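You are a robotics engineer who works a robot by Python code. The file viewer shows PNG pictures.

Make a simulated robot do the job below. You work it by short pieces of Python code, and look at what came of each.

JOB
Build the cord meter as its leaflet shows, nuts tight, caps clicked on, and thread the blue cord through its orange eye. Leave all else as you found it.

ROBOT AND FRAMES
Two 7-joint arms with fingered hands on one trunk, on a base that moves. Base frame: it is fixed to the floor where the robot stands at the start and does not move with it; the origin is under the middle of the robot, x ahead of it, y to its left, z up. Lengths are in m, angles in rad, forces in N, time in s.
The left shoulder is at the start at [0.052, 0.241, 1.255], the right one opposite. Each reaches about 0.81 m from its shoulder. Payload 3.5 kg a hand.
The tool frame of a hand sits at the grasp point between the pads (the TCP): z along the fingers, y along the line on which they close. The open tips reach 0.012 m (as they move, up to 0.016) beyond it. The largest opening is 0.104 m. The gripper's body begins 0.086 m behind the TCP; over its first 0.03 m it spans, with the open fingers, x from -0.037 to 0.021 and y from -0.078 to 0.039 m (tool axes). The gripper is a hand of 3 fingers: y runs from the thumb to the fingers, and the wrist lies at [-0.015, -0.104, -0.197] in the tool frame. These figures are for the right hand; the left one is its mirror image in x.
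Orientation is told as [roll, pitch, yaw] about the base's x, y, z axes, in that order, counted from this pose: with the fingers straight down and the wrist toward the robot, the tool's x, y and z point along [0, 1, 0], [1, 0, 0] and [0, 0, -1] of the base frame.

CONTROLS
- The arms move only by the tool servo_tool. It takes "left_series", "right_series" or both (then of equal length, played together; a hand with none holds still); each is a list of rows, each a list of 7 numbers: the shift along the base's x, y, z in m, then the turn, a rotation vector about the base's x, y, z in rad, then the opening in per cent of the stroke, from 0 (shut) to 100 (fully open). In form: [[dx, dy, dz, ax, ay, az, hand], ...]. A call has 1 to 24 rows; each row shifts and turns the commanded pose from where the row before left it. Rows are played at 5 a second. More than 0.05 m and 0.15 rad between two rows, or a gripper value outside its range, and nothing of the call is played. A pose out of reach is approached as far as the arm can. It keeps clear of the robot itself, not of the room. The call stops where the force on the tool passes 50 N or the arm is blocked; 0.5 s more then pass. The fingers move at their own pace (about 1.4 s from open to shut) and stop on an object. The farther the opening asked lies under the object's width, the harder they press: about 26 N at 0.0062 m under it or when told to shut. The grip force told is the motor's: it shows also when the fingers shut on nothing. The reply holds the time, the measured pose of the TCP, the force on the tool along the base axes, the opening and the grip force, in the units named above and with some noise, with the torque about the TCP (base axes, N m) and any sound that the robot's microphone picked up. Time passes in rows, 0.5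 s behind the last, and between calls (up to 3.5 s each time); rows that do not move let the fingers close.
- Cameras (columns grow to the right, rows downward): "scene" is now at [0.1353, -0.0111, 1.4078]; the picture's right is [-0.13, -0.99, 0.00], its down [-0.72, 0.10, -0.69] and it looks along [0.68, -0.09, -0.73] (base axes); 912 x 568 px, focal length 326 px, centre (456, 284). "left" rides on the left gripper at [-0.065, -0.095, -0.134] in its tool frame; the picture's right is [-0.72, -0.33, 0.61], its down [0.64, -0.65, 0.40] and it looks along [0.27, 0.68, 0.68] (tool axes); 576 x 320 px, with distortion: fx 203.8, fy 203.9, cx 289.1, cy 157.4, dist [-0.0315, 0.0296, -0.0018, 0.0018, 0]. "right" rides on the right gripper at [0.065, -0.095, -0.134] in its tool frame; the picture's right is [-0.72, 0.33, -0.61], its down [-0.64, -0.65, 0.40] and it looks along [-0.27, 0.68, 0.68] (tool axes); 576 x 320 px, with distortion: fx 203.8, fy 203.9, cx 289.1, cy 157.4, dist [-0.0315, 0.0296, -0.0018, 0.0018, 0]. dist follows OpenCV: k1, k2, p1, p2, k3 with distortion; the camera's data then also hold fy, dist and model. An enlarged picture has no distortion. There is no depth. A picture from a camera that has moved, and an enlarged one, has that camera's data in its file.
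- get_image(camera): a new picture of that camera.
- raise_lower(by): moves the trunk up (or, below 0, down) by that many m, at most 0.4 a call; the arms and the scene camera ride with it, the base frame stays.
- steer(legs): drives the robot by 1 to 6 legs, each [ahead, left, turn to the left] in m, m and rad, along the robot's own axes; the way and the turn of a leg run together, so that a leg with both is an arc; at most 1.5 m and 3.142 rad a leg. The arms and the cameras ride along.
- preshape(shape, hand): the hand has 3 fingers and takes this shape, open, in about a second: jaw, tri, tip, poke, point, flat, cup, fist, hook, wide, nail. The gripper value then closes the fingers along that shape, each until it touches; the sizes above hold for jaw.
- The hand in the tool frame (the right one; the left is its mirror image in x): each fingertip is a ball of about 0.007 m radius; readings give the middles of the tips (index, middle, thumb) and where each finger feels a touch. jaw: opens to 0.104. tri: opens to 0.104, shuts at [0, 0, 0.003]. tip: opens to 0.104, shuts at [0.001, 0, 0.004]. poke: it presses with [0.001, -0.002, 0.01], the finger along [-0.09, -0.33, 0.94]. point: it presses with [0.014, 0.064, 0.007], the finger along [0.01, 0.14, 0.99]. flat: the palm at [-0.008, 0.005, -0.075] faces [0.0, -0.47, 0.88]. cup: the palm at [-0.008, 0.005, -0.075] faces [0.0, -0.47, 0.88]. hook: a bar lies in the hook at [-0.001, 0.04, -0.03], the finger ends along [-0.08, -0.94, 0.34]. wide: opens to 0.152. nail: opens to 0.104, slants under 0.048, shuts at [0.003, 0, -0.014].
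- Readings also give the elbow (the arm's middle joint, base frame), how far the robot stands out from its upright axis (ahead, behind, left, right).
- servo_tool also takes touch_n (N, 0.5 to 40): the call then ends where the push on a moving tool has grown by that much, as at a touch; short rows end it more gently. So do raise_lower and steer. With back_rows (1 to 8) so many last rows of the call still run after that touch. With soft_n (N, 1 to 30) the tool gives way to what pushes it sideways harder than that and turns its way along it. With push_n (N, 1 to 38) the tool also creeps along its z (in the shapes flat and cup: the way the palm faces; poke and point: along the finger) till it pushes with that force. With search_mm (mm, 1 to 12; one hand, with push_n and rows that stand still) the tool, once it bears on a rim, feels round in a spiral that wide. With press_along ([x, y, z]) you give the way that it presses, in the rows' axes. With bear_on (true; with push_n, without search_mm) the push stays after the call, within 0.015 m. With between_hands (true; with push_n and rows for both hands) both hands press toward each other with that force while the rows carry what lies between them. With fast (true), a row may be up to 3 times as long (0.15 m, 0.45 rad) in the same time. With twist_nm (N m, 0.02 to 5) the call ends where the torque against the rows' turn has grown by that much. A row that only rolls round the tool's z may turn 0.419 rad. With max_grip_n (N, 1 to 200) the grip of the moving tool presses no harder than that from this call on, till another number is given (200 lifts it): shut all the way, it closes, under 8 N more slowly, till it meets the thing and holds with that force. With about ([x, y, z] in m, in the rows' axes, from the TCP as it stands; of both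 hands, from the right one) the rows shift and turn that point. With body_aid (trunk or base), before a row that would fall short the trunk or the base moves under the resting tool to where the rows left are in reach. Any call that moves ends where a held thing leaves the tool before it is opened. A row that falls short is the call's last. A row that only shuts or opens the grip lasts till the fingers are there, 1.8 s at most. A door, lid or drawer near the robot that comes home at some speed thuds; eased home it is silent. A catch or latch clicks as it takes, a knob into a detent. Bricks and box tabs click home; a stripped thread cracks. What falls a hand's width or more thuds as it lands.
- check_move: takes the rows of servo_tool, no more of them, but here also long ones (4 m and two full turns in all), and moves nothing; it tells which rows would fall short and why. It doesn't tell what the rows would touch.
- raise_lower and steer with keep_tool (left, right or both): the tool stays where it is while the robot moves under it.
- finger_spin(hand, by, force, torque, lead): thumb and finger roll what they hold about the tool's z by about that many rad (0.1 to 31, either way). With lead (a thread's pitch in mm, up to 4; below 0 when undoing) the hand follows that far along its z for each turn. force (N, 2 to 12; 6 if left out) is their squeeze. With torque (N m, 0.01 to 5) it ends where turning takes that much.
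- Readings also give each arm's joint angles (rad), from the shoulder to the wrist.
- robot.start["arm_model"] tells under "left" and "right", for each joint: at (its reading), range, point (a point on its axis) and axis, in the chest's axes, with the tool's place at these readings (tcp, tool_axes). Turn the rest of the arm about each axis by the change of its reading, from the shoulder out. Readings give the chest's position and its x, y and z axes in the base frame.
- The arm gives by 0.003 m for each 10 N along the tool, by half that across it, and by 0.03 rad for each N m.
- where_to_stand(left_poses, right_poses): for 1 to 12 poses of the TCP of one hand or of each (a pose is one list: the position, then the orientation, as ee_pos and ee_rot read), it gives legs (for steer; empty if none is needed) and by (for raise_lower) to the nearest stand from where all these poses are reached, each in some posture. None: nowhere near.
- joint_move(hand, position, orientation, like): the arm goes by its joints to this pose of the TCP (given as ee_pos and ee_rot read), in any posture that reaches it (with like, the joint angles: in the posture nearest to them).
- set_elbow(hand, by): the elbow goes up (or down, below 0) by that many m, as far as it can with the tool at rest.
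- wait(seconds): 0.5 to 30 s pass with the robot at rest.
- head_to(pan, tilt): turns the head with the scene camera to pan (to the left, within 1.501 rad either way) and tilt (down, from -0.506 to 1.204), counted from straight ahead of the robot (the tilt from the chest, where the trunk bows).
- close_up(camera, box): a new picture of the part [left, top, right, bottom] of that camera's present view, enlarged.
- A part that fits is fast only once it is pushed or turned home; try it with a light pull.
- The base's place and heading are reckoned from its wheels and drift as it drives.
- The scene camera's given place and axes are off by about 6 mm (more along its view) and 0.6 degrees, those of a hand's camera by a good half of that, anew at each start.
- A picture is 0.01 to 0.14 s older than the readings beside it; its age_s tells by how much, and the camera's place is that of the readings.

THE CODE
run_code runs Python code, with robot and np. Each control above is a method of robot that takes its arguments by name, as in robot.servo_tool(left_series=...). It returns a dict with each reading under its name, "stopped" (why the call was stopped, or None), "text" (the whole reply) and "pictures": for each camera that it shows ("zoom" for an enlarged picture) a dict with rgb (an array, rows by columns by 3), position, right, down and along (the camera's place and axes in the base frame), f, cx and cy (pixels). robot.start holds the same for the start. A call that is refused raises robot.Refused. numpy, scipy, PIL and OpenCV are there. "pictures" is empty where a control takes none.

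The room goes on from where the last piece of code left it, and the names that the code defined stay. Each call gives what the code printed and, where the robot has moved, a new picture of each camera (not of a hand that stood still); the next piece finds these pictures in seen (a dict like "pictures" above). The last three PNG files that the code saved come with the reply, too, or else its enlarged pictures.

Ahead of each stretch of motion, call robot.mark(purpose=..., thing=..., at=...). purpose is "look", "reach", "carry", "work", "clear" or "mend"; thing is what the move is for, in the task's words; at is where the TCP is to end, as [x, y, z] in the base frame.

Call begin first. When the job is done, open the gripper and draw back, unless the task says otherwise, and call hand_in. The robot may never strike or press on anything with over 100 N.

Request:
begin()

```text
The code runs in /workdir/runs/start0.
time: 0.0
left_ee_pos: [0.4043, 0.0612, 0.9879]
left_ee_rot: [-0.002, 0.0, -0.001]
left_force: [0.2, -0.1, 1.2]
left_torque: [0.03, 0.0, 0.01]
left_width: 0.1036
left_grip_force: 0.1
left_shape: jaw
left_fingertips: [[-0.0061, 0.0577, 0.003], [0.0109, 0.0588, 0.0037], [0.0001, -0.0588, 0.0012]]
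left_joint angles: [0.412, -0.052, -0.635, 2.236, -0.253, -1.988, 0.494]
left_elbow: [0.1704, 0.2089, 0.9777]
right_ee_pos: [0.4474, -0.2943, 1.0198]
right_ee_rot: [0.0, 0.0, 0.001]
right_force: [0.6, 0.7, -0.4]
right_torque: [-0.01, 0.0, -0.01]
right_width: 0.1034
right_grip_force: 0.1
right_shape: jaw
right_fingertips: [[0.0065, 0.0578, 0.0029], [-0.0107, 0.06, 0.0035], [-0.0006, -0.0584, 0.0028]]
right_joint angles: [0.435, 0.614, -0.084, 2.253, 0.567, -1.799, 0.44]
right_elbow: [0.1623, -0.4122, 1.0326]
trunk travel left (down, up): [-0.351, 0.403]
robot x, y, heading: [-0.0022, 0.0006, -0.002]
stands out: [0.525, 0.24, 0.301, 0.485]
chest position: [0.0317, 0.0009, 1.2555]
chest axes: [[0.9959, 0.0, -0.0904], [0.0, 1.0, 0.0], [0.0904, 0.0, 0.9959]]
head pan, tilt: [-0.133, 0.813]
at 0 s; pictures: scene, right, left
```

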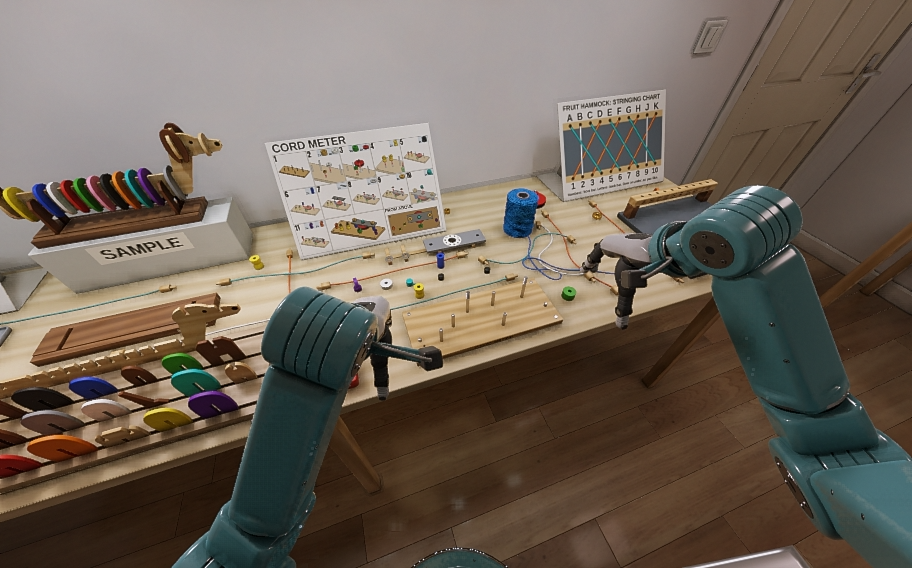

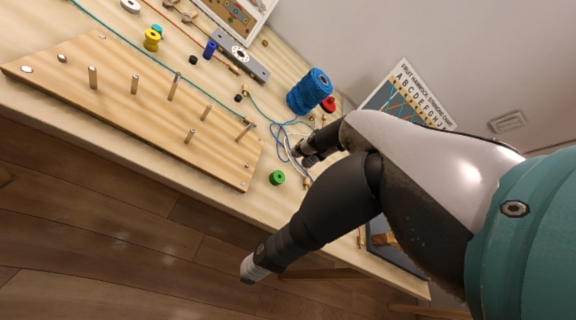

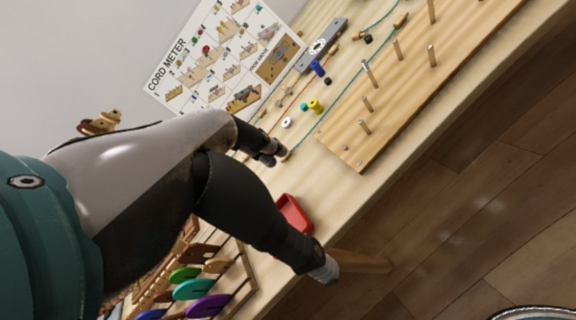

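```python
from PIL import Image
import os
print(os.getcwd())
print(robot.start.keys())
def save(p,name):
    Image.fromarray(np.asarray(p['rgb']).astype(np.uint8)).save(name)
r=robot.close_up(camera='scene',box=[260,115,460,265]); print(r['text']); 
z=r['pictures']['zoom']; print(z['rgb'].shape); save(z,'leaflet.png')
r=robot.close_up(camera='scene',box=[330,200,630,380]); save(r['pictures']['zoom'],'parts.png')
```

```text
/workdir/runs/start0
dict_keys(['stopped', 'text', 'time', 'left_ee_pos', 'left_ee_rot', 'left_force', 'left_torque', 'left_width', 'left_grip_force', 'left_shape', 'left_fingertips', 'left_joint angles', 'left_elbow', 'right_ee_pos', 'right_ee_rot', 'right_force', 'right_torque', 'right_width', 'right_grip_force', 'right_shape', 'right_fingertips', 'right_joint angles', 'right_elbow', 'trunk travel left (down, up)', 'robot x, y, heading', 'stands out', 'chest position', 'chest axes', 'head pan, tilt', 'pictures', 'arm_model'])
3.79 times; it has an f, cx and cy of its own
(568, 912, 3)
at 0 s; pictures: leaflet.png, parts.png
```

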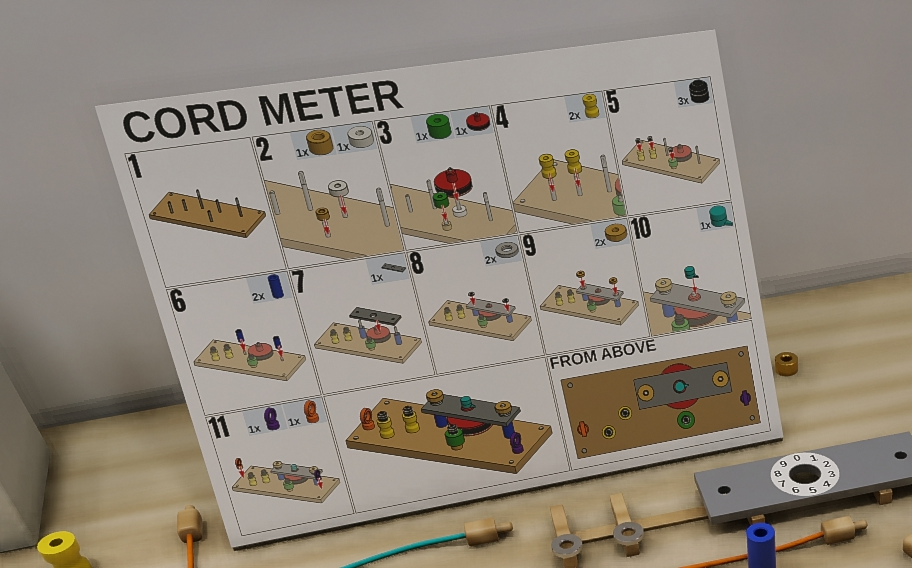

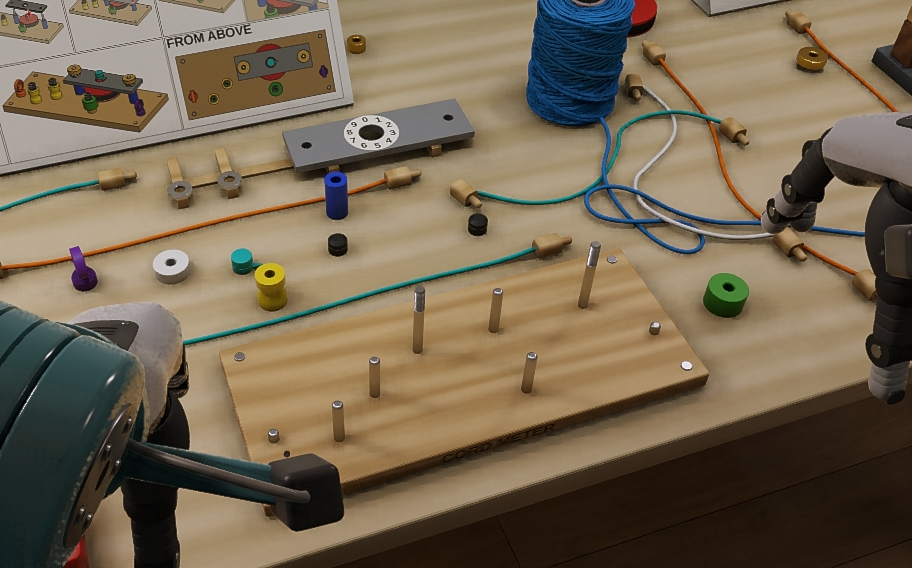

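```python
def zoom(cam,box,name=None):
    r=robot.close_up(camera=cam,box=box)
    z=r['pictures']['zoom']
    if name: save(z,name)
    return z
z=zoom('scene',[265,130,365,200],'l1.png')
z=zoom('scene',[345,120,445,190],'l2.png')
z=zoom('scene',[275,180,385,260],'l3.png')
print({k:v for k,v in z.items() if k!='rgb'})
```

```text
{'position': array([ 0.1353, -0.0111,  1.4078]), 'right': array([-0.1329, -0.9911,  0.    ]), 'down': array([-0.7199,  0.0965, -0.6874]), 'along': array([ 0.6813, -0.0914, -0.7263]), 'f': 2312.6, 'cx': 1350.6, 'cy': 738.4, 'age_s': 0.095}
at 0 s; pictures: l1.png, l2.png, l3.png
```

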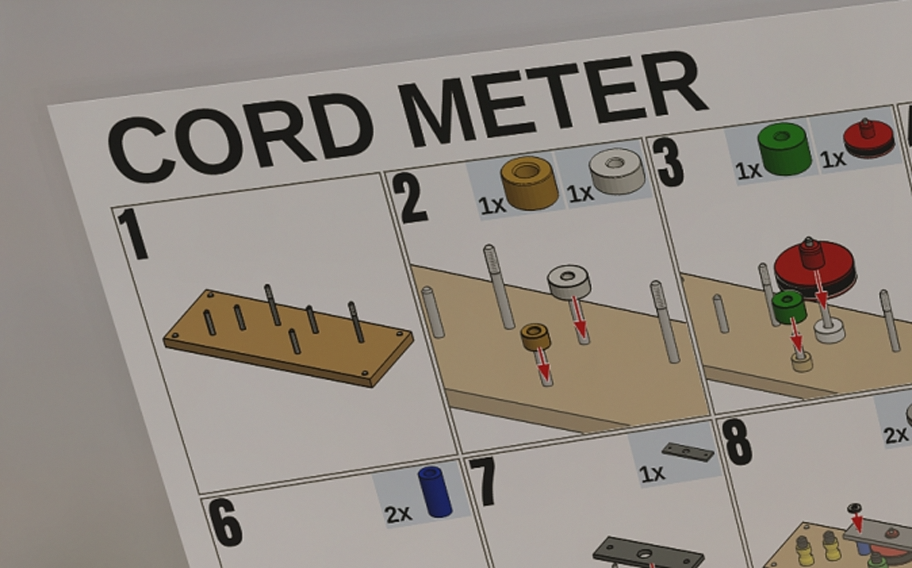

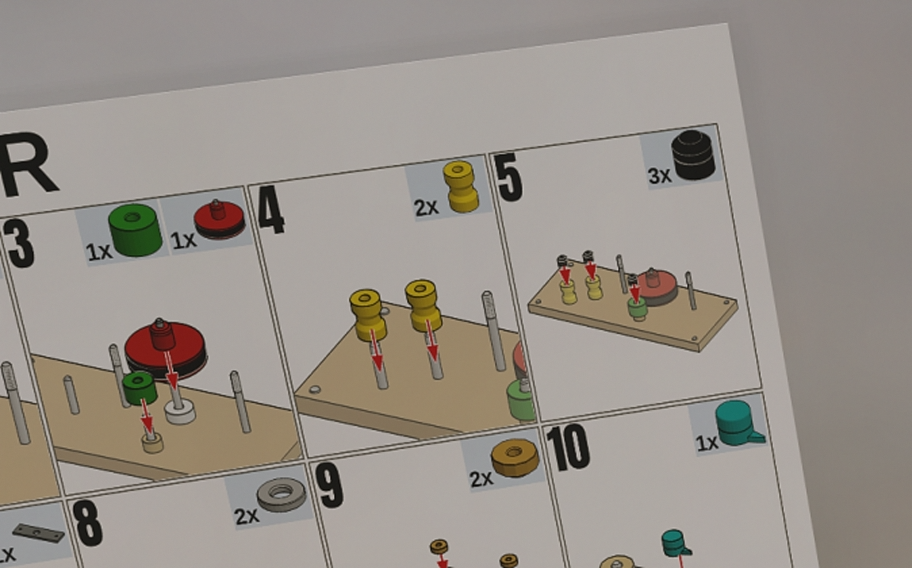

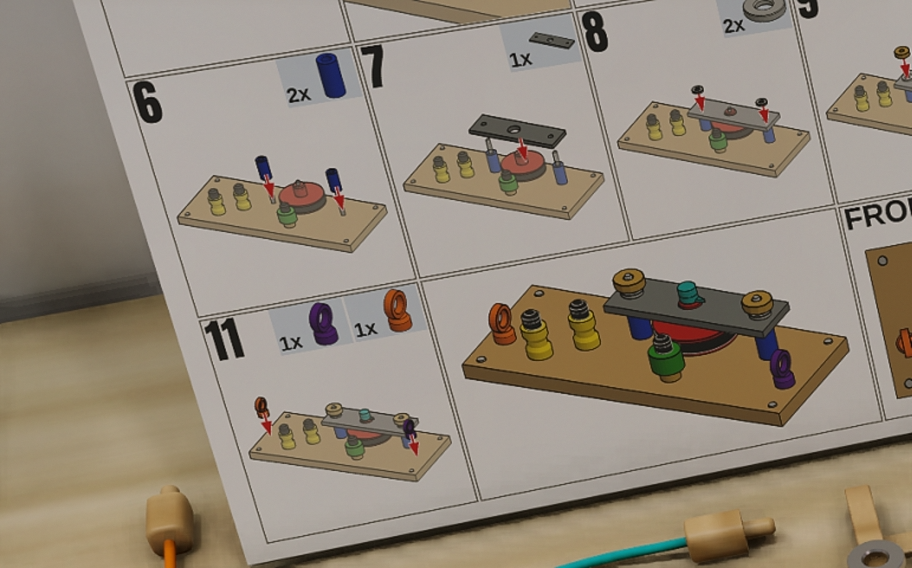

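```python
z=zoom('scene',[345,175,455,245],'l4.png')
z=zoom('scene',[470,170,630,290],'p1.png')
z=zoom('scene',[230,220,390,330],'p2.png')
```

```text
at 0 s; pictures: l4.png, p1.png, p2.png
```

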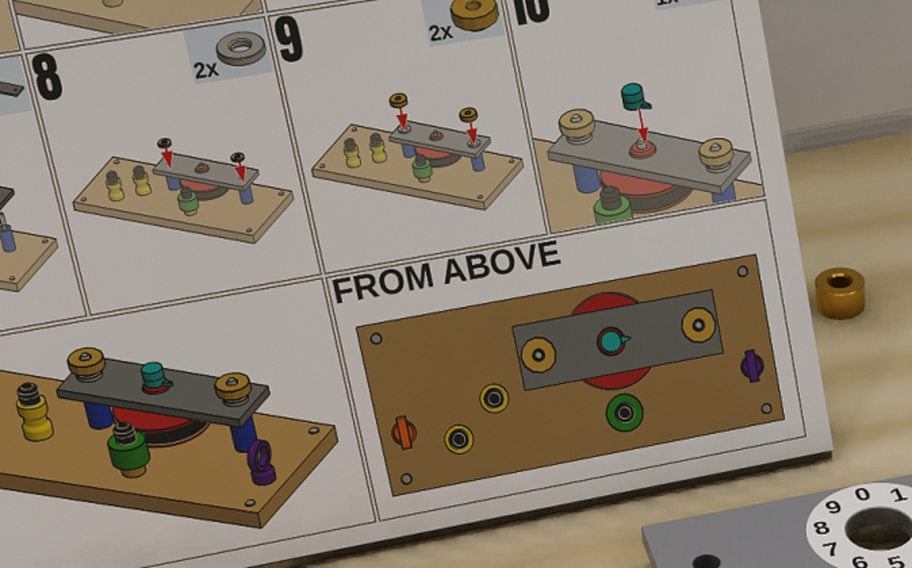

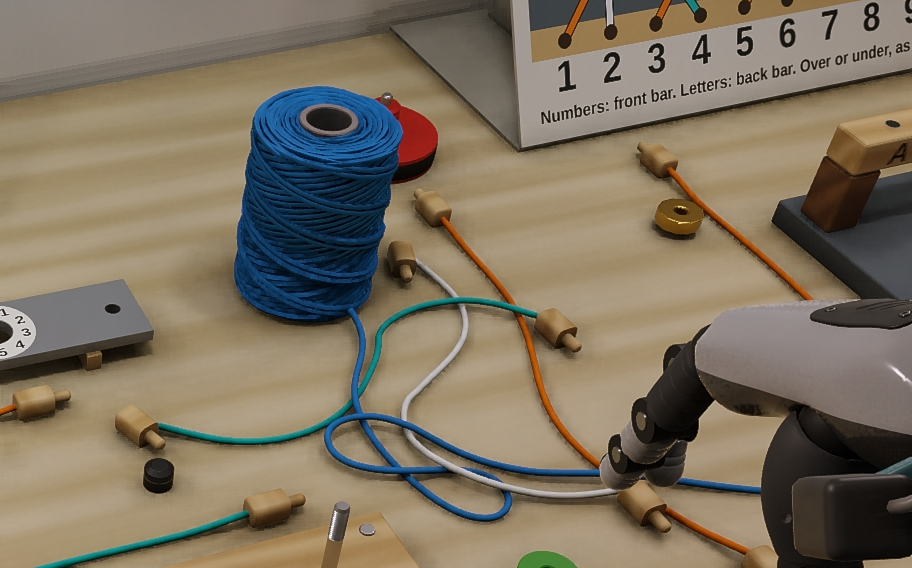

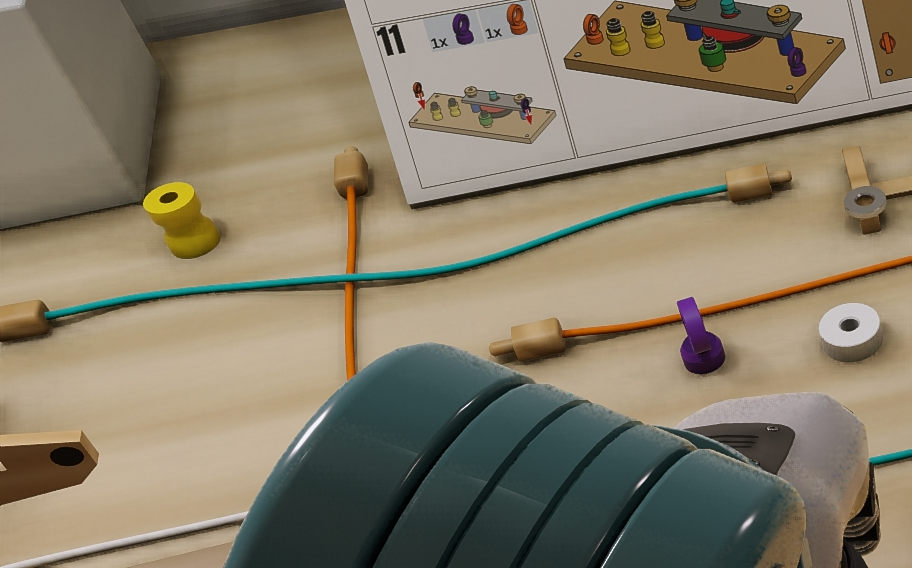

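```python
z=zoom('left',[200,120,400,300],'a1.png')
z=zoom('right',[220,40,420,220],'a2.png')
z=zoom('scene',[560,200,740,330],'a3.png')
import json
print(json.dumps(robot.start['arm_model'],default=lambda o:np.asarray(o).tolist())[:3000])
```

```text
{"left": {"at": [0.41137, -0.05166, -0.63495, 2.23612, -0.25272, -1.98845, 0.49428], "range": [[-1.15192, 2.96706], [-0.40143, 2.56563], [-2.56563, 2.56563], [0.03491, 2.51327], [-2.86234, 2.86234], [-2.00713, 2.00713], [-3.00197, 3.00197]], "point": [[0.02, 0.1735, 0.0], [0.02, 0.2405, 0.0], [0.0561, 0.2358, -0.0828], [0.1613, 0.2079, -0.266], [0.2121, 0.1576, -0.2056], [0.2735, 0.0754, -0.0465], [0.3104, 0.0754, -0.0873]], "axis": [[0.0, -1.0, 0.0], [0.9165, 0.0, 0.3999], [-0.3994, 0.0517, 0.9153], [-0.5603, -0.804, -0.1991], [-0.3243, 0.4341, -0.8405], [-0.3519, -0.8801, -0.3187], [-0.671, -0.0002, 0.7414]], "slides": [false, false, false, false, false, false, false], "tcp": [0.3952, 0.0603, -0.2336], "tool_axes": [[0.0002, 1.0, 0.0004], [0.996, -0.0002, 0.0897], [0.0897, 0.0004, -0.996]]}, "right": {"at": [0.43511, 0.61401, -0.08325, 2.25287, 0.56758, -1.79996, 0.4407], "range": [[-1.15192, 2.96706], [-0.40143, 2.56563], [-2.56563, 2.56563], [0.03491, 2.51327], [-2.86234, 2.86234], [-2.00713, 2.00713], [-3.00197, 3.00197]], "point": [[0.02, -0.1735, 0.0], [0.02, -0.2405, 0.0], [0.0512, -0.2927, -0.0671], [0.1504, -0.4123, -0.2127], [0.2194, -0.3869, -0.1548], [0.3141, -0.3082, -0.011], [0.351, -0.3082, -0.0517]], "axis": [[0.0, -1.0, 0.0], [-0.9068, 0.0, -0.4215], [0.3445, -0.5762, -0.7412], [-0.1666, -0.8145, 0.5557], [0.5001, 0.416, 0.7595], [0.3164, -0.9042, 0.2869], [0.6715, -0.0002, -0.741]], "slides": [false, false, false, false, false, false, false], "tcp": [0.4359, -0.2931, -0.198], "tool_axes": [[-0.0003, 1.0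, -0.0005], [0.9959, 0.0004, 0.0903], [0.0903, -0.0005, -0.9959]]}}
at 0 s; pictures: a1.png, a2.png, a3.png
```

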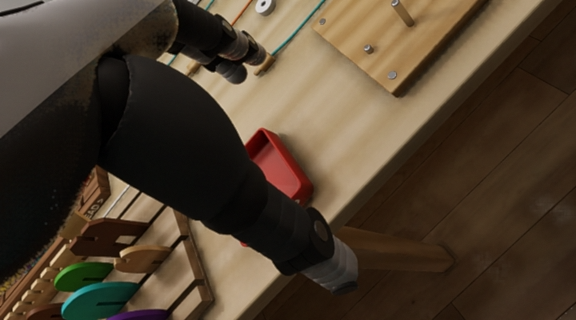

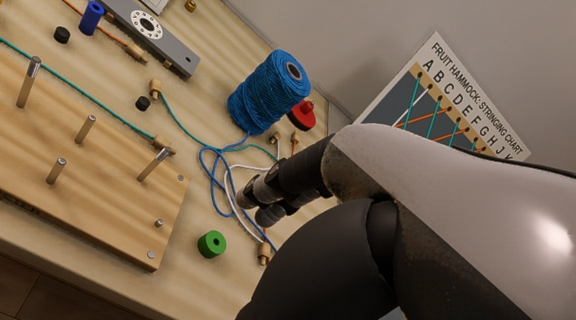

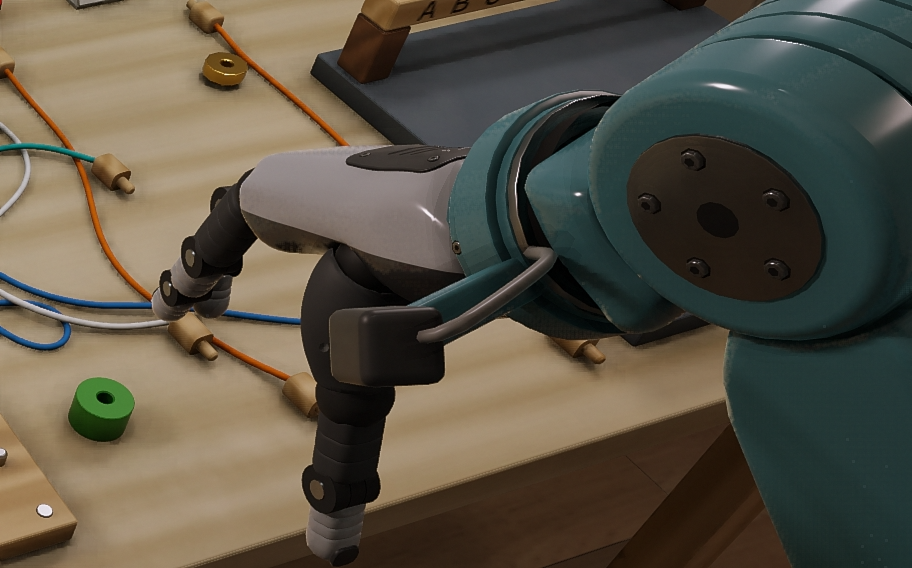

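```python
import cv2
from scipy.spatial.transform import Rotation as Rot
np.set_printoptions(precision=4,suppress=True,linewidth=160)
def camR(p): return np.array([p['right'],p['down'],p['along']],float)  # rows
def ray(p,u,v):
    if 'dist' in p and p['dist'] is not None:
        K=np.array([[p['f'],0,p['cx']],[0,p.get('fy',p['f']),p['cy']],[0,0,1]])
        xy=cv2.undistortPoints(np.array([[[u,v]]],float),K,np.array(p['dist'],float))[0,0]
    else:
        xy=np.array([(u-p['cx'])/p['f'],(v-p['cy'])/p['f']])
    d=camR(p).T@np.array([xy[0],xy[1],1.0])
    return np.array(p['position'],float),d/np.linalg.norm(d)
def onz(p,u,v,z):
    o,d=ray(p,u,v); return o+d*(z-o[2])/d[2]
def proj(p,X):
    X=np.atleast_2d(X); c=(camR(p)@(X-np.array(p['position'])).T).T
    if 'dist' in p and p['dist'] is not None:
        K=np.array([[p['f'],0,p['cx']],[0,p.get('fy',p['f']),p['cy']],[0,0,1]])
        uv=cv2.projectPoints(c,np.zeros(3),np.zeros(3),K,np.array(p['dist'],float))[0][:,0]
    else:
        uv=np.stack([p['f']*c[:,0]/c[:,2]+p['cx'],p['f']*c[:,1]/c[:,2]+p['cy']],1)
    return uv if len(uv)>1 else uv[0]
def tri(*obs):
    A=np.zeros((3,3));b=np.zeros(3);rs=[]
    for p,u,v in obs:
        o,d=ray(p,u,v);M=np.eye(3)-np.outer(d,d);A+=M;b+=M@o;rs.append((o,M))
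    X=np.linalg.solve(A,b)
    return X,[round(float(np.linalg.norm(M@(X-o))),4) for o,M in rs]
S0=robot.start['pictures']
print({k:v for k,v in S0['right'].items() if k!='rgb'})
zs=zoom('scene',[395,262,575,374],'b1.png')
zr=zoom('right',[0,20,290,200],'b2.png')
zl=zoom('left',[290,0,530,180],'b3.png')
```

```text
{'position': array([ 0.3539, -0.2272,  1.1546]), 'right': array([ 0.3279, -0.718 ,  0.614 ]), 'down': array([-0.6517, -0.6424, -0.4032]), 'along': array([ 0.6839, -0.268 , -0.6786]), 'f': 203.8, 'cx': 289.1, 'cy': 157.4, 'fy': 203.9, 'dist': array([-0.0315,  0.0296, -0.0018,  0.0018,  0.    ]), 'model': 'radial', 'age_s': 0.087}
at 0 s; pictures: b1.png, b2.png, b3.png
```

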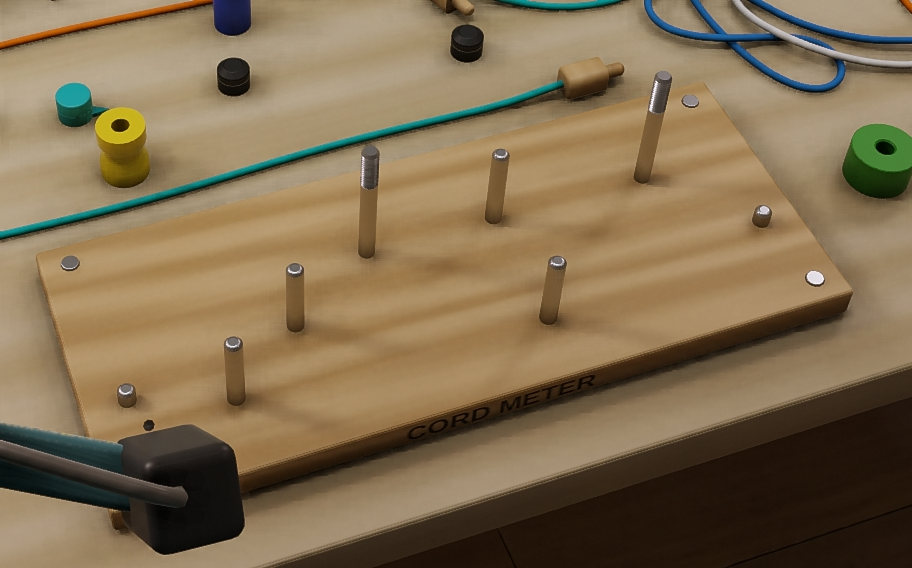

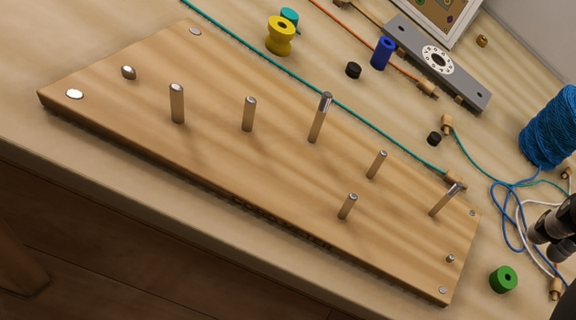

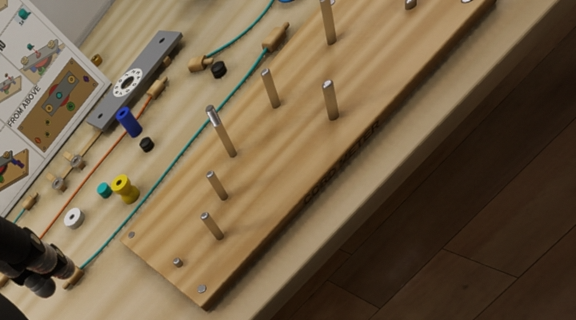

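```python
F={
'scrBL':[(zs,70,263),(zr,195,31),(zl,131.5,235)],
'scrBR':[(zs,690,101),(zr,472,213)],
'scrFR':[(zs,815,278),(zr,442.5,290)],
'scrFL':[(zr,74,94),(zl,202,289)],
'y1top':[(zs,233.5,342),(zr,176,87),(zl,204.5,215)],
'y1bot':[(zs,236,399),(zr,178,120),(zl,219,237)],
'y2top':[(zs,295,268),(zr,251,99),(zl,210,173)],
'y2bot':[(zs,296,326),(zr,247,128),(zl,224,197)],
'sLtop':[(zs,370.5,151),(zr,328,94),(zl,209,108)],
'sLbot':[(zs,367,252),(zr,313,140),(zl,232,154)],
'axtop':[(zs,501,153),(zr,384,152),(zl,265,71)],
'axbot':[(zs,494,218),(zr,370,176),(zl,276,105)],
'gtop':[(zs,557,261),(zr,354,195),(zl,327.5,83)],
'gbot':[(zs,549,318),(zr,342,216),(zl,334,117)],
'sRtop':[(zs,663,76),(zr,459,184)],
'sRbot':[(zs,642,178),(zr,433,214),(zl,331,41)],
'eLtop':[(zs,126,389),(zr,127,69),(zl,177,260)],
'eRtop':[(zs,763,210),(zr,452,256)],
'yel_top':[(zs,120.5,125),(zr,281,26),(zl,120,183)],
'green_top':[(zs,885,147),(zr,507.5,276)],
'teal_top':[(zs,73,96),(zr,290,13),(zl,103,189)],
'cap1':[(zs,233,68),(zr,354,67),(zl,145,142)],
'cap2':[(zs,467,35),(zr,435,136),(zl,218,67)],
}
for k,v in F.items(): print(k,*tri(*v))
```

```text
scrBL [0.6128 0.0323 0.816 ] [0.0027, 0.0004, 0.0025]
scrBR [ 0.682  -0.2787  0.8058] [0.0001, 0.0001]
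scrFR [ 0.5626 -0.3014  0.8089] [0.0003, 0.0003]
scrFL [0.4964 0.008  0.8194] [0.0001, 0.0001]
y1top [ 0.5302 -0.0349  0.8565] [0.0022, 0.0004, 0.002]
y1bot [ 0.5306 -0.0343  0.8159] [0.0025, 0.0004, 0.0021]
y2top [ 0.5639 -0.0648  0.8576] [0.0026, 0.0006, 0.0021]
y2bot [ 0.564  -0.0647  0.8174] [0.0029, 0.0008, 0.0021]
sLtop [ 0.6002 -0.102   0.8854] [0.0024, 0.0008, 0.0017]
sLbot [ 0.6013 -0.1025  0.817 ] [0.0032, 0.001, 0.0024]
axtop [ 0.6107 -0.1634  0.8635] [0.0027, 0.0011, 0.0017]
axbot [ 0.6109 -0.1638  0.8191] [0.0029, 0.0011, 0.0019]
gtop [ 0.5519 -0.175   0.8588] [0.0027, 0.0013, 0.0016]
gbot [ 0.5517 -0.1755  0.8187] [0.0025, 0.001, 0.0016]
sRtop [ 0.6329 -0.2389  0.8784] [0.0001, 0.0001]
sRbot [ 0.6257 -0.239   0.8199] [0.0037, 0.0019, 0.0019]
eLtop [0.535  0.0105 0.8249] [0.0028, 0.0002, 0.0027]
eRtop [ 0.6001 -0.2875  0.816 ] [0.0004, 0.0004]
yel_top [0.6796 0.0037 0.8315] [0.0031, 0.0005, 0.0029]
green_top [ 0.6351 -0.3619  0.8106] [0.0004, 0.0004]
teal_top [0.7214 0.0267 0.8128] [0.0033, 0.0014, 0.0031]
cap1 [ 0.7291 -0.055   0.8134] [0.0035, 0.0008, 0.0029]
cap2 [ 0.7333 -0.1771  0.8161] [0.0035, 0.0011, 0.0024]
at 0 s; pictures: none, as the robot has not moved
```

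```python
sc=S0['scene']
for k,(u,v,z) in dict(brass=(447,210,.81),wheel=(541,199,.815),nut=(597,215,.81),yel2=(255.5,259,.83),white=(386,283,.81),purple=(357.5,290,.81),blue=(440,256,.835),washer1=(389,259,.815),washer2=(405,256,.815),plate=(452,241,.82),spool=(517,233,.8),spooltop=(519,193,.91),leafBL=(292,259,.8),leafBR=(445,232,.8),edge1=(350,405,.8),edge2=(610,322,.8),edge3=(100,485,.8),wall1=(260,226,.8),wall2=(520,177,.8),tray=(354,380,.82),leg1=(375,490,0),leg2=(648,382,0),hammock=(618,215,.81),hammock2=(680,283,.8),box=(250,258,.8)).items():
    print(k,onz(sc,u,v,z))
print(robot.start['stands out'])
for pose in ([0.93,-0.15,0.81],[0.93,-0.42,0.82],[0.85,-0.55,0.81],[0.6,-0.15,0.85]):
    print(robot.where_to_stand(right_poses=[pose+[0,0,0]])['text'])
```

```text
brass [ 1.025  -0.1012  0.81  ]
wheel [ 1.0398 -0.4178  0.815 ]
nut [ 0.9345 -0.568   0.81  ]
yel2 [0.8373 0.4275 0.83  ]
white [0.7231 0.089  0.81  ]
purple [0.7082 0.1589 0.81  ]
blue [ 0.7789 -0.0549  0.835 ]
washer1 [0.8076 0.0814 0.815 ]
washer2 [0.8141 0.0382 0.815 ]
plate [ 0.8548 -0.0962  0.82  ]
spool [ 0.8909 -0.2981  0.8   ]
spooltop [ 0.9336 -0.3     0.91  ]
leafBL [0.8604 0.3501 0.8   ]
leafBR [ 0.9247 -0.0834  0.8   ]
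edge1 [0.4183 0.1542 0.8   ]
edge2 [ 0.5381 -0.4247  0.8   ]
edge3 [0.3373 0.5444 0.8   ]
wall1 [1.0305 0.4799 0.8   ]
wall2 [ 1.2182 -0.3971  0.8   ]
tray [0.4585 0.1455 0.82  ]
leg1 [0.4494 0.2509 0.    ]
leg2 [ 0.7182 -0.9866  0.    ]
hammock [ 0.9257 -0.6337  0.81  ]
hammock2 [ 0.6322 -0.6601  0.8   ]
box [0.8802 0.4666 0.8   ]
[0.525, 0.24, 0.301, 0.485]
legs: [[0.15, 0.0, 0.0], [0.0, 0.0, 0.262]]
by: -0.3
legs: [[0.3, -0.15, 0.0]]
by: -0.1
legs: [[0.3, -0.075, 0.0]]
by: -0.1
legs: []
by: -0.1
at 0 s; pictures: scene
```

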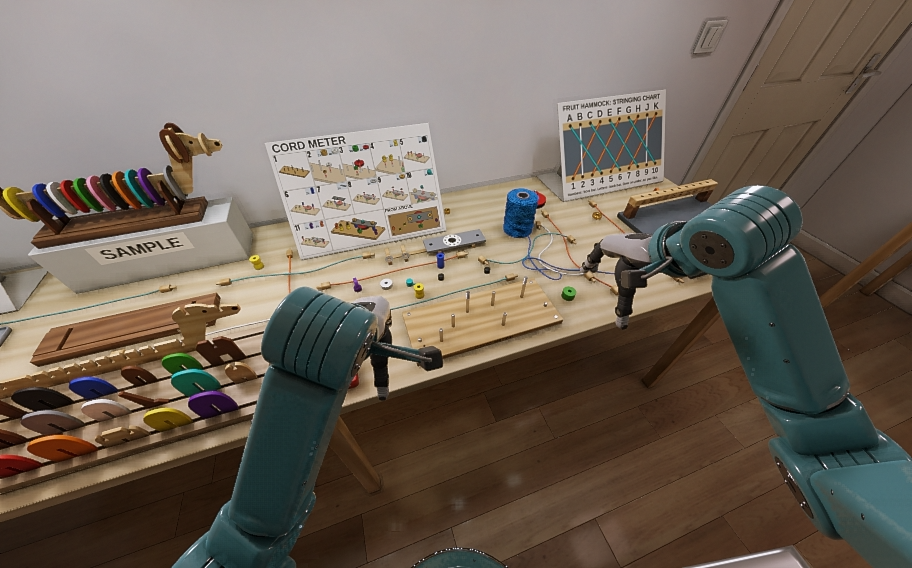

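```python
yw=0.205
Rp=[[1.025,-0.10,0.81,0,0,yw+0.5],[1.04,-0.418,0.82,0,0,yw],[0.935,-0.568,0.81,0,0,yw-0.3],[0.635,-0.36,0.81,0,0,yw],[0.552,-0.175,0.87,0,0,yw],[0.63,-0.24,0.92,0,0,yw]]
Lp=[[0.837,0.4275,0.82,0,0,yw],[0.71,0.16,0.81,0,0,yw],[0.53,-0.035,0.87,0,0,yw-0.4],[0.535,0.01,0.83,0,0,yw]]
print(robot.where_to_stand(right_poses=Rp,left_poses=Lp)['text'])
print(robot.where_to_stand(right_poses=Rp)['text'])
print(robot.where_to_stand(right_poses=Rp,left_poses=Lp[1:])['text'])
print(robot.where_to_stand(left_poses=Lp)['text'])
z=zoom('right',[0,0,576,320],'a2.png')
z=zoom('left',[130,0,370,160],'a1.png')
```

```text
legs: None
by: None
legs: None
by: None
legs: None
by: None
legs: [[0.15, 0.15, 0.0]]
by: -0.2
at 0 s; pictures: scene, a2.png, a1.png
```

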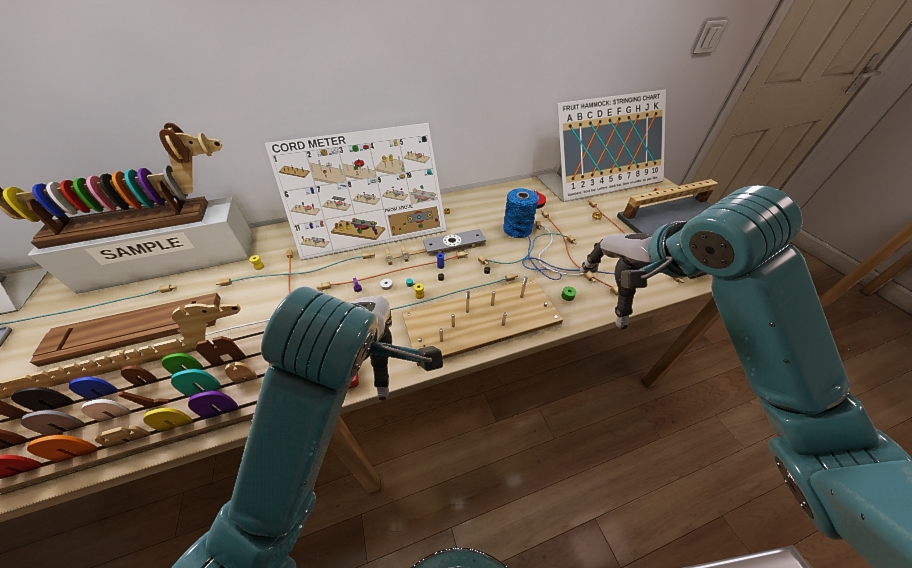

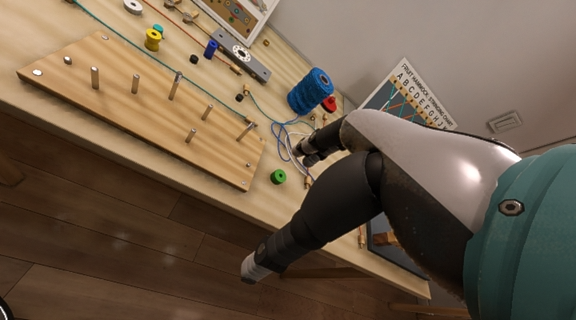

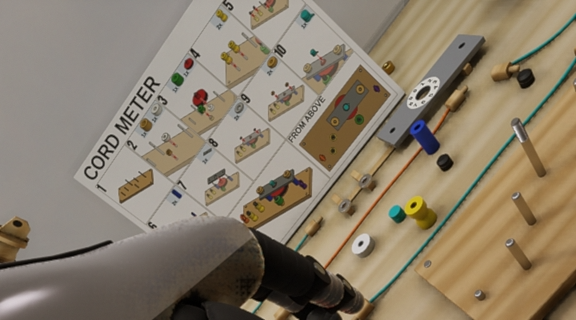

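```python
robot.mark(purpose='look',thing='room between the robot and the table',at=list(robot.start['right_ee_pos']))
r=robot.head_to(pan=0.0,tilt=1.2); print(r['text'])
```

```text
time: 1.3
left_ee_pos: [0.4043, 0.0612, 0.9879]
left_ee_rot: [-0.002, 0.0, -0.001]
left_force: [0.1, -0.8, -0.7]
left_torque: [0.01, 0.02, 0.0]
left_width: 0.1036
left_grip_force: 0.0
left_shape: jaw
left_fingertips: [[-0.0061, 0.0577, 0.003], [0.0109, 0.0588, 0.0037], [0.0001, -0.0588, 0.0012]]
left_joint angles: [0.412, -0.052, -0.635, 2.236, -0.253, -1.988, 0.494]
left_elbow: [0.1704, 0.2089, 0.9777]
right_ee_pos: [0.4474, -0.2943, 1.0198]
right_ee_rot: [0.0, 0.0, 0.001]
right_force: [-0.7, 0.3, -0.4]
right_torque: [0.02, 0.0, 0.03]
right_width: 0.1034
right_grip_force: 0.1
right_shape: jaw
right_fingertips: [[0.0065, 0.0578, 0.0029], [-0.0107, 0.06, 0.0035], [-0.0006, -0.0584, 0.0028]]
right_joint angles: [0.435, 0.614, -0.084, 2.253, 0.567, -1.799, 0.442]
right_elbow: [0.1623, -0.4122, 1.0326]
trunk travel left (down, up): [-0.351, 0.403]
robot x, y, heading: [-0.0022, 0.0006, -0.002]
stands out: [0.525, 0.24, 0.301, 0.485]
chest position: [0.0317, 0.0009, 1.2555]
chest axes: [[0.9959, 0.0, -0.0904], [0.0, 1.0, 0.0], [0.0904, 0.0, 0.9959]]
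head pan, tilt: [0.0, 1.199]
at 1 s; pictures: scene
```

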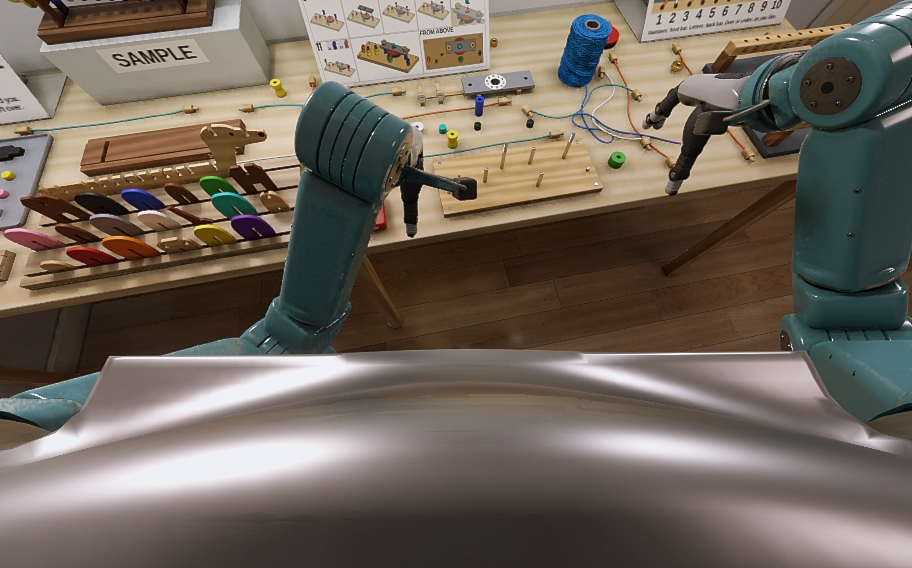

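```python
print({k:v for k,v in seen['scene'].items() if k!='rgb'})
for zz in (0.1,0.2,0.3,0.4): print(zz,onz(S0['left'],535,305,zz))
z=zoom('left',[440,240,576,320],'a1.png')
AM=robot.start['arm_model']
def fk(side,q):
    m=AM[side]; R=np.eye(3); t=np.zeros(3); pts=[]
    for i in range(7):
        a=np.array(m['axis'][i]);a=a/np.linalg.norm(a);p=np.array(m['point'][i])
        Ri=Rot.from_rotvec(a*(q[i]-m['at'][i])).as_matrix()
        pts.append(R@p+t)
        t=t+R@(p-Ri@p); R=R@Ri
    return R@np.array(m['tcp'])+t, R@np.array(m['tool_axes']).T, np.array(pts)
R0=np.array([[0,1,0],[1,0,0],[0,0,-1.]]).T
def Rtool(rpy): return Rot.from_euler('xyz',rpy).as_matrix()@R0
def rpy_of(R): return Rot.from_matrix(R@R0.T).as_euler('xyz')
st=robot.start
C=np.array(st['chest axes']).T; cp=np.array(st['chest position'])
for s in ('left','right'):
    p,R,pts=fk(s,st[s+'_joint angles']); print(cp+C@p, rpy_of(C@R), cp+C@pts[3], st[s+'_ee_pos'])
```

```text
{'position': array([ 0.1102, -0.    ,  1.38  ]), 'right': array([-0.0001, -1.    ,  0.    ]), 'down': array([-0.9315,  0.0001, -0.3638]), 'along': array([ 0.3638,  0.    , -0.9315]), 'f': 325.7, 'cx': 456.0, 'cy': 284.0, 'age_s': 0.084}
0.1 [ 0.2183 -0.0749  0.1   ]
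0.2 [ 0.2274 -0.068   0.2   ]
0.3 [ 0.2365 -0.0611  0.3   ]
0.4 [ 0.2456 -0.0542  0.4   ]
[0.4044 0.0611 0.9874] [ 0.0003 -0.0003 -0.0005] [0.1685 0.2087 0.9761] [0.4043, 0.0612, 0.9879]
[ 0.448  -0.292   1.0188] [-0.0011 -0.0006  0.0014] [ 0.1622 -0.4114  1.03  ] [0.4474, -0.2943, 1.0198]
at 1 s; pictures: a1.png
```

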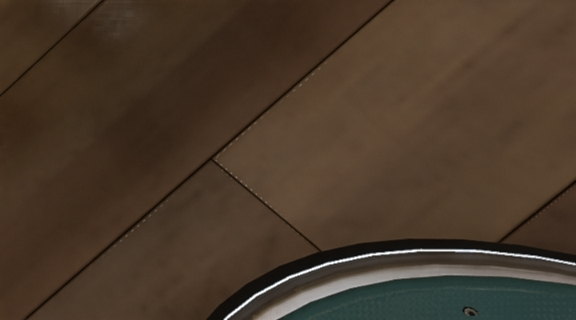

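```python
p0=np.array(r['right_ee_pos'])
for d in (0.64,0.68,0.72,0.76,0.80,0.84,0.88):
    t=np.array([d,-0.24,0.812])-p0
    c=robot.check_move(right_series=[list(t)+[0,0,0,100]]); print(d,c['text'])
print(c.keys())
```

```text
0.64 every row is in reach
right fingertips at the last pose, as now bent (base frame): [[0.699, -0.233, 0.809], [0.7, -0.25, 0.808], [0.582, -0.239, 0.81]]
0.68 every row is in reach
right fingertips at the last pose, as now bent (base frame): [[0.739, -0.233, 0.809], [0.74, -0.25, 0.808], [0.622, -0.239, 0.81]]
0.72 right hand would fall short: row 1 (row 1: the arm is stretched; short by 0.035 m and 0.0 rad; the last pose is in reach with the trunk moved by -0.15 m; with body_aid the robot looks for a place from which the rows are in reach)
right fingertips at the last pose, as now bent (base frame): [[0.779, -0.233, 0.809], [0.78, -0.25, 0.808], [0.662, -0.239, 0.81]]
0.76 right hand would fall short: row 1 (row 1: the arm is stretched; short by 0.073 m and 0.0 rad; the last pose is in reach with the trunk moved by -0.2 m; with body_aid the robot looks for a place from which the rows are in reach)
right fingertips at the last pose, as now bent (base frame): [[0.819, -0.233, 0.809], [0.82, -0.25, 0.808], [0.702, -0.239, 0.81]]
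0.8 right hand would fall short: row 1 (row 1: the arm is stretched; short by 0.11 m and 0.0 rad; the last pose is in reach with the trunk moved by -0.3 m; with body_aid the robot looks for a place from which the rows are in reach)
right fingertips at the last pose, as now bent (base frame): [[0.859, -0.233, 0.809], [0.86, -0.25, 0.808], [0.742, -0.239, 0.81]]
0.84 right hand would fall short: row 1 (row 1: the arm is stretched; short by 0.149 m and 0.0 rad; the last pose is in reach with the trunk moved by -0.3 m; with body_aid the robot looks for a place from which the rows are in reach)
right fingertips at the last pose, as now bent (base frame): [[0.899, -0.233, 0.809], [0.9, -0.25, 0.808], [0.782, -0.239, 0.81]]
0.88 right hand would fall short: row 1 (row 1: the arm is stretched; short by 0.186 m and 0.0 rad; no clear posture reaches the last pose from here; it does with the base 0.1 m ahead and 0.0 to the left and the trunk moved by -0.3; with body_aid the robot looks for a place from which the rows are in reach)
right fingertips at the last pose, as now bent (base frame): [[0.939, -0.233, 0.809], [0.94, -0.25, 0.808], [0.822, -0.239, 0.81]]
dict_keys(['stopped', 'text', 'right hand would fall short', 'right fingertips at the last pose, as now bent (base frame)', 'pictures'])
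at 1 s; pictures: scene
```

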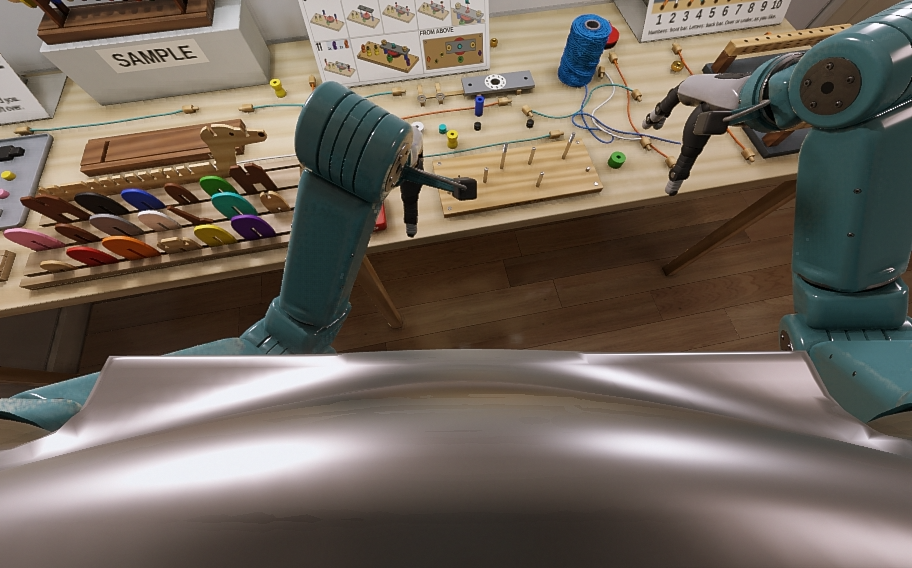

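```python
from scipy.optimize import least_squares
def ik(side,pc,Rc,q0,reg=0.002):
    m=AM[side];rg=np.array(m['range']);mid=rg.mean(1);half=(rg[:,1]-rg[:,0])/2
    def f(q):
        p,R,_=fk(side,q)
        return np.r_[(p-pc),0.2*Rot.from_matrix(R@Rc.T).as_rotvec(),reg*((q-mid)/half)**3]
    s=least_squares(f,np.clip(q0,rg[:,0]+1e-3,rg[:,1]-1e-3),bounds=(rg[:,0],rg[:,1]),max_nfev=60)
    e=np.linalg.norm(s.fun[:6]); marg=np.min(np.minimum(s.x-rg[:,0],rg[:,1]-s.x))
    return s.x,e,marg
import time
t0=time.time()
qr=np.array(st['right_joint angles'])
for dz in (-0.1,0,0.1):
  cpp=cp+np.array([0.03 if dz<0 else 0,0,dz])
  for (x,y) in ((0.29,0.0),(0.38,0.0),(0.38,-0.1)):
    out=[]
    for yaw in (0,0.5,1.0,1.57):
        q,e,mg=ik('right',C.T@(np.array([x,y,0.87])-cpp),C.T@Rtool([0,0,yaw]),qr)
        el=cpp+C@fk('right',q)[2][3]
        out.append(f"y{yaw}: e{e:.3f} m{mg:.2f} el{np.round(el,2)}")
    print(dz,x,y,' | '.join(out))
print(time.time()-t0)
```

```text
-0.1 0.29 0.0 y0: e0.000 m0.10 el[ 0.02 -0.13  0.88] | y0.5: e0.002 m0.00 el[ 0.35 -0.3   1.03] | y1.0: e0.000 m0.00 el[ 0.32 -0.36  1.01] | y1.57: e0.000 m0.15 el[ 0.3  -0.38  1.  ]
-0.1 0.38 0.0 y0: e0.000 m0.29 el[ 0.38 -0.26  1.15] | y0.5: e0.000 m0.21 el[ 0.35 -0.34  1.04] | y1.0: e0.000 m0.27 el[ 0.32 -0.37  1.03] | y1.57: e0.000 m0.47 el[ 0.33 -0.37  1.04]
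-0.1 0.38 -0.1 y0: e0.000 m0.04 el[ 0.34 -0.38  1.11] | y0.5: e0.000 m0.03 el[ 0.26 -0.44  1.01] | y1.0: e0.000 m0.14 el[ 0.24 -0.45  1.  ] | y1.57: e0.000 m0.36 el[ 0.27 -0.45  1.05]
0 0.29 0.0 y0: e0.000 m0.34 el[ 0.02 -0.21  0.95] | y0.5: e0.000 m0.25 el[ 0.09 -0.29  0.96] | y1.0: e0.000 m0.27 el[ 0.19 -0.37  1.02] | y1.57: e0.000 m0.43 el[ 0.21 -0.36  1.03]
0 0.38 0.0 y0: e0.000 m0.33 el[ 0.15 -0.24  0.97] | y0.5: e0.000 m0.48 el[ 0.23 -0.33  1.02] | y1.0: e0.000 m0.54 el[ 0.22 -0.35  1.03] | y1.57: e0.000 m0.75 el[ 0.27 -0.35  1.07]
0 0.38 -0.1 y0: e0.000 m0.32 el[ 0.09 -0.3   0.96] | y0.5: e0.000 m0.32 el[ 0.15 -0.4   1.02] | y1.0: e0.000 m0.43 el[ 0.18 -0.43  1.05] | y1.57: e0.000 m0.65 el[ 0.22 -0.42  1.07]
0.1 0.29 0.0 y0: e0.000 m0.52 el[ 0.04 -0.25  1.05] | y0.5: e0.000 m0.55 el[ 0.08 -0.31  1.06] | y1.0: e0.000 m0.57 el[ 0.13 -0.35  1.08] | y1.57: e0.000 m0.71 el[ 0.16 -0.34  1.09]
0.1 0.38 0.0 y0: e0.000 m0.55 el[ 0.14 -0.26  1.06] | y0.5: e0.000 m0.74 el[ 0.17 -0.31  1.09] | y1.0: e0.000 m0.80 el[ 0.19 -0.33  1.1 ] | y1.57: e0.000 m0.77 el[ 0.23 -0.32  1.12]
0.1 0.38 -0.1 y0: e0.000 m0.61 el[ 0.1  -0.33  1.07] | y0.5: e0.000 m0.61 el[ 0.11 -0.37  1.09] | y1.0: e0.000 m0.71 el[ 0.14 -0.39  1.11] | y1.57: e0.000 m0.93 el[ 0.2  -0.39  1.13]
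3.0315909385681152
at 1 s; pictures: none, as the robot has not moved
```

```python
TH=0.205
def R2(a): return np.array([[np.cos(a),-np.sin(a)],[np.sin(a),np.cos(a)]])
def W(n,l,z=None):
    xy=R2(TH)@np.array([n,l]); return xy if z is None else np.r_[xy,z]
def NL(p): 
    p=np.asarray(p,float); return np.r_[R2(-TH)@p[:2],p[2:]]
ST=dict(robot.start); LOG=[]
def upd(r):
    for k,v in r.items():
        if k not in('pictures','text'): ST[k]=v
    return r
upd(r)
def drive_to(xy,h,**kw):
    x,y,h0=ST['robot x, y, heading']; d=h-h0
    v=R2(-(h0+d/2))@(np.array(xy)-np.array([x,y]))
    if abs(d)>1e-4: v=v*(d/2)/np.sin(d/2)
    return upd(robot.steer(legs=[[float(v[0]),float(v[1]),float(d)]],**kw))
robot.mark(purpose='reach',thing='cord meter parts',at=list(np.r_[W(0.2,-0.29)+R2(TH)@np.array([0.447,-0.294]),1.02]))
upd(robot.head_to(pan=0.0,tilt=0.85))
r=drive_to(W(0.20,-0.29),TH); print(r['text'])
```

```text
time: 5.1
left_ee_pos: [0.641, -0.1, 0.9886]
left_ee_rot: [0.0, 0.002, 0.21]
left_force: [-1.4, 0.3, 0.6]
left_torque: [-0.02, -0.02, 0.02]
left_width: 0.1036
left_grip_force: 0.0
left_shape: jaw
left_fingertips: [[-0.0061, 0.0577, 0.003], [0.0109, 0.0588, 0.0037], [0.0001, -0.0588, 0.0012]]
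left_joint angles: [0.412, -0.052, -0.635, 2.236, -0.253, -1.988, 0.494]
left_elbow: [0.379, -0.0071, 0.9782]
right_ee_pos: [0.7582, -0.4366, 1.02]
right_ee_rot: [0.0, 0.001, 0.212]
right_force: [0.1, -0.3, -0.7]
right_torque: [0.01, 0.0, -0.02]
right_width: 0.1034
right_grip_force: 0.0
right_shape: jaw
right_fingertips: [[0.0065, 0.0578, 0.0029], [-0.0107, 0.06, 0.0035], [-0.0006, -0.0584, 0.0028]]
right_joint angles: [0.435, 0.614, -0.084, 2.253, 0.567, -1.799, 0.442]
right_elbow: [0.5023, -0.6153, 1.0318]
trunk travel left (down, up): [-0.351, 0.403]
robot x, y, heading: [0.2578, -0.241, 0.213]
stands out: [0.525, 0.24, 0.301, 0.485]
chest position: [0.2891, -0.2369, 1.257]
chest axes: [[0.9738, 0.2085, -0.0906], [-0.2093, 0.9779, 0.0003], [0.0886, 0.0187, 0.9959]]
head pan, tilt: [0.0, 0.85]
at 5 s; pictures: scene, right, left
```

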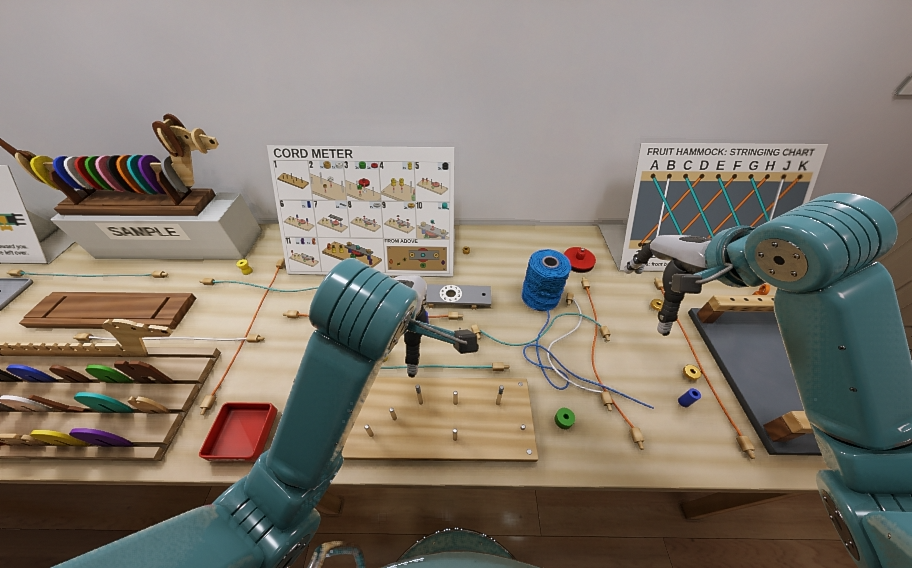

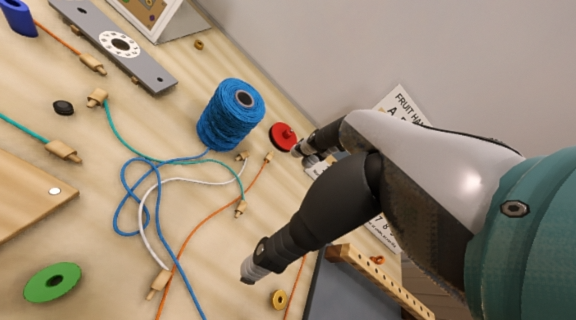

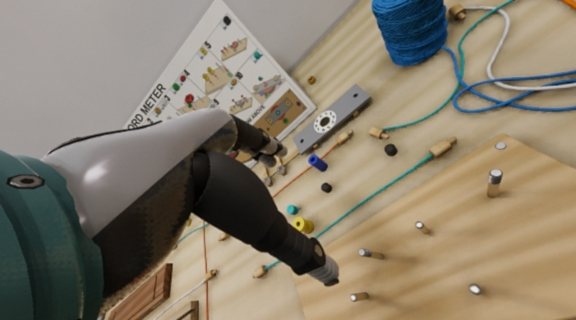

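```python
S1=dict(seen)
z1=zoom('scene',[640,260,800,360],'a1.png')
z2=zoom('scene',[600,340,780,460],'a2.png')
z3=zoom('right',[300,210,440,310],'a3.png')
```

```text
at 5 s; pictures: a1.png, a2.png, a3.png
```

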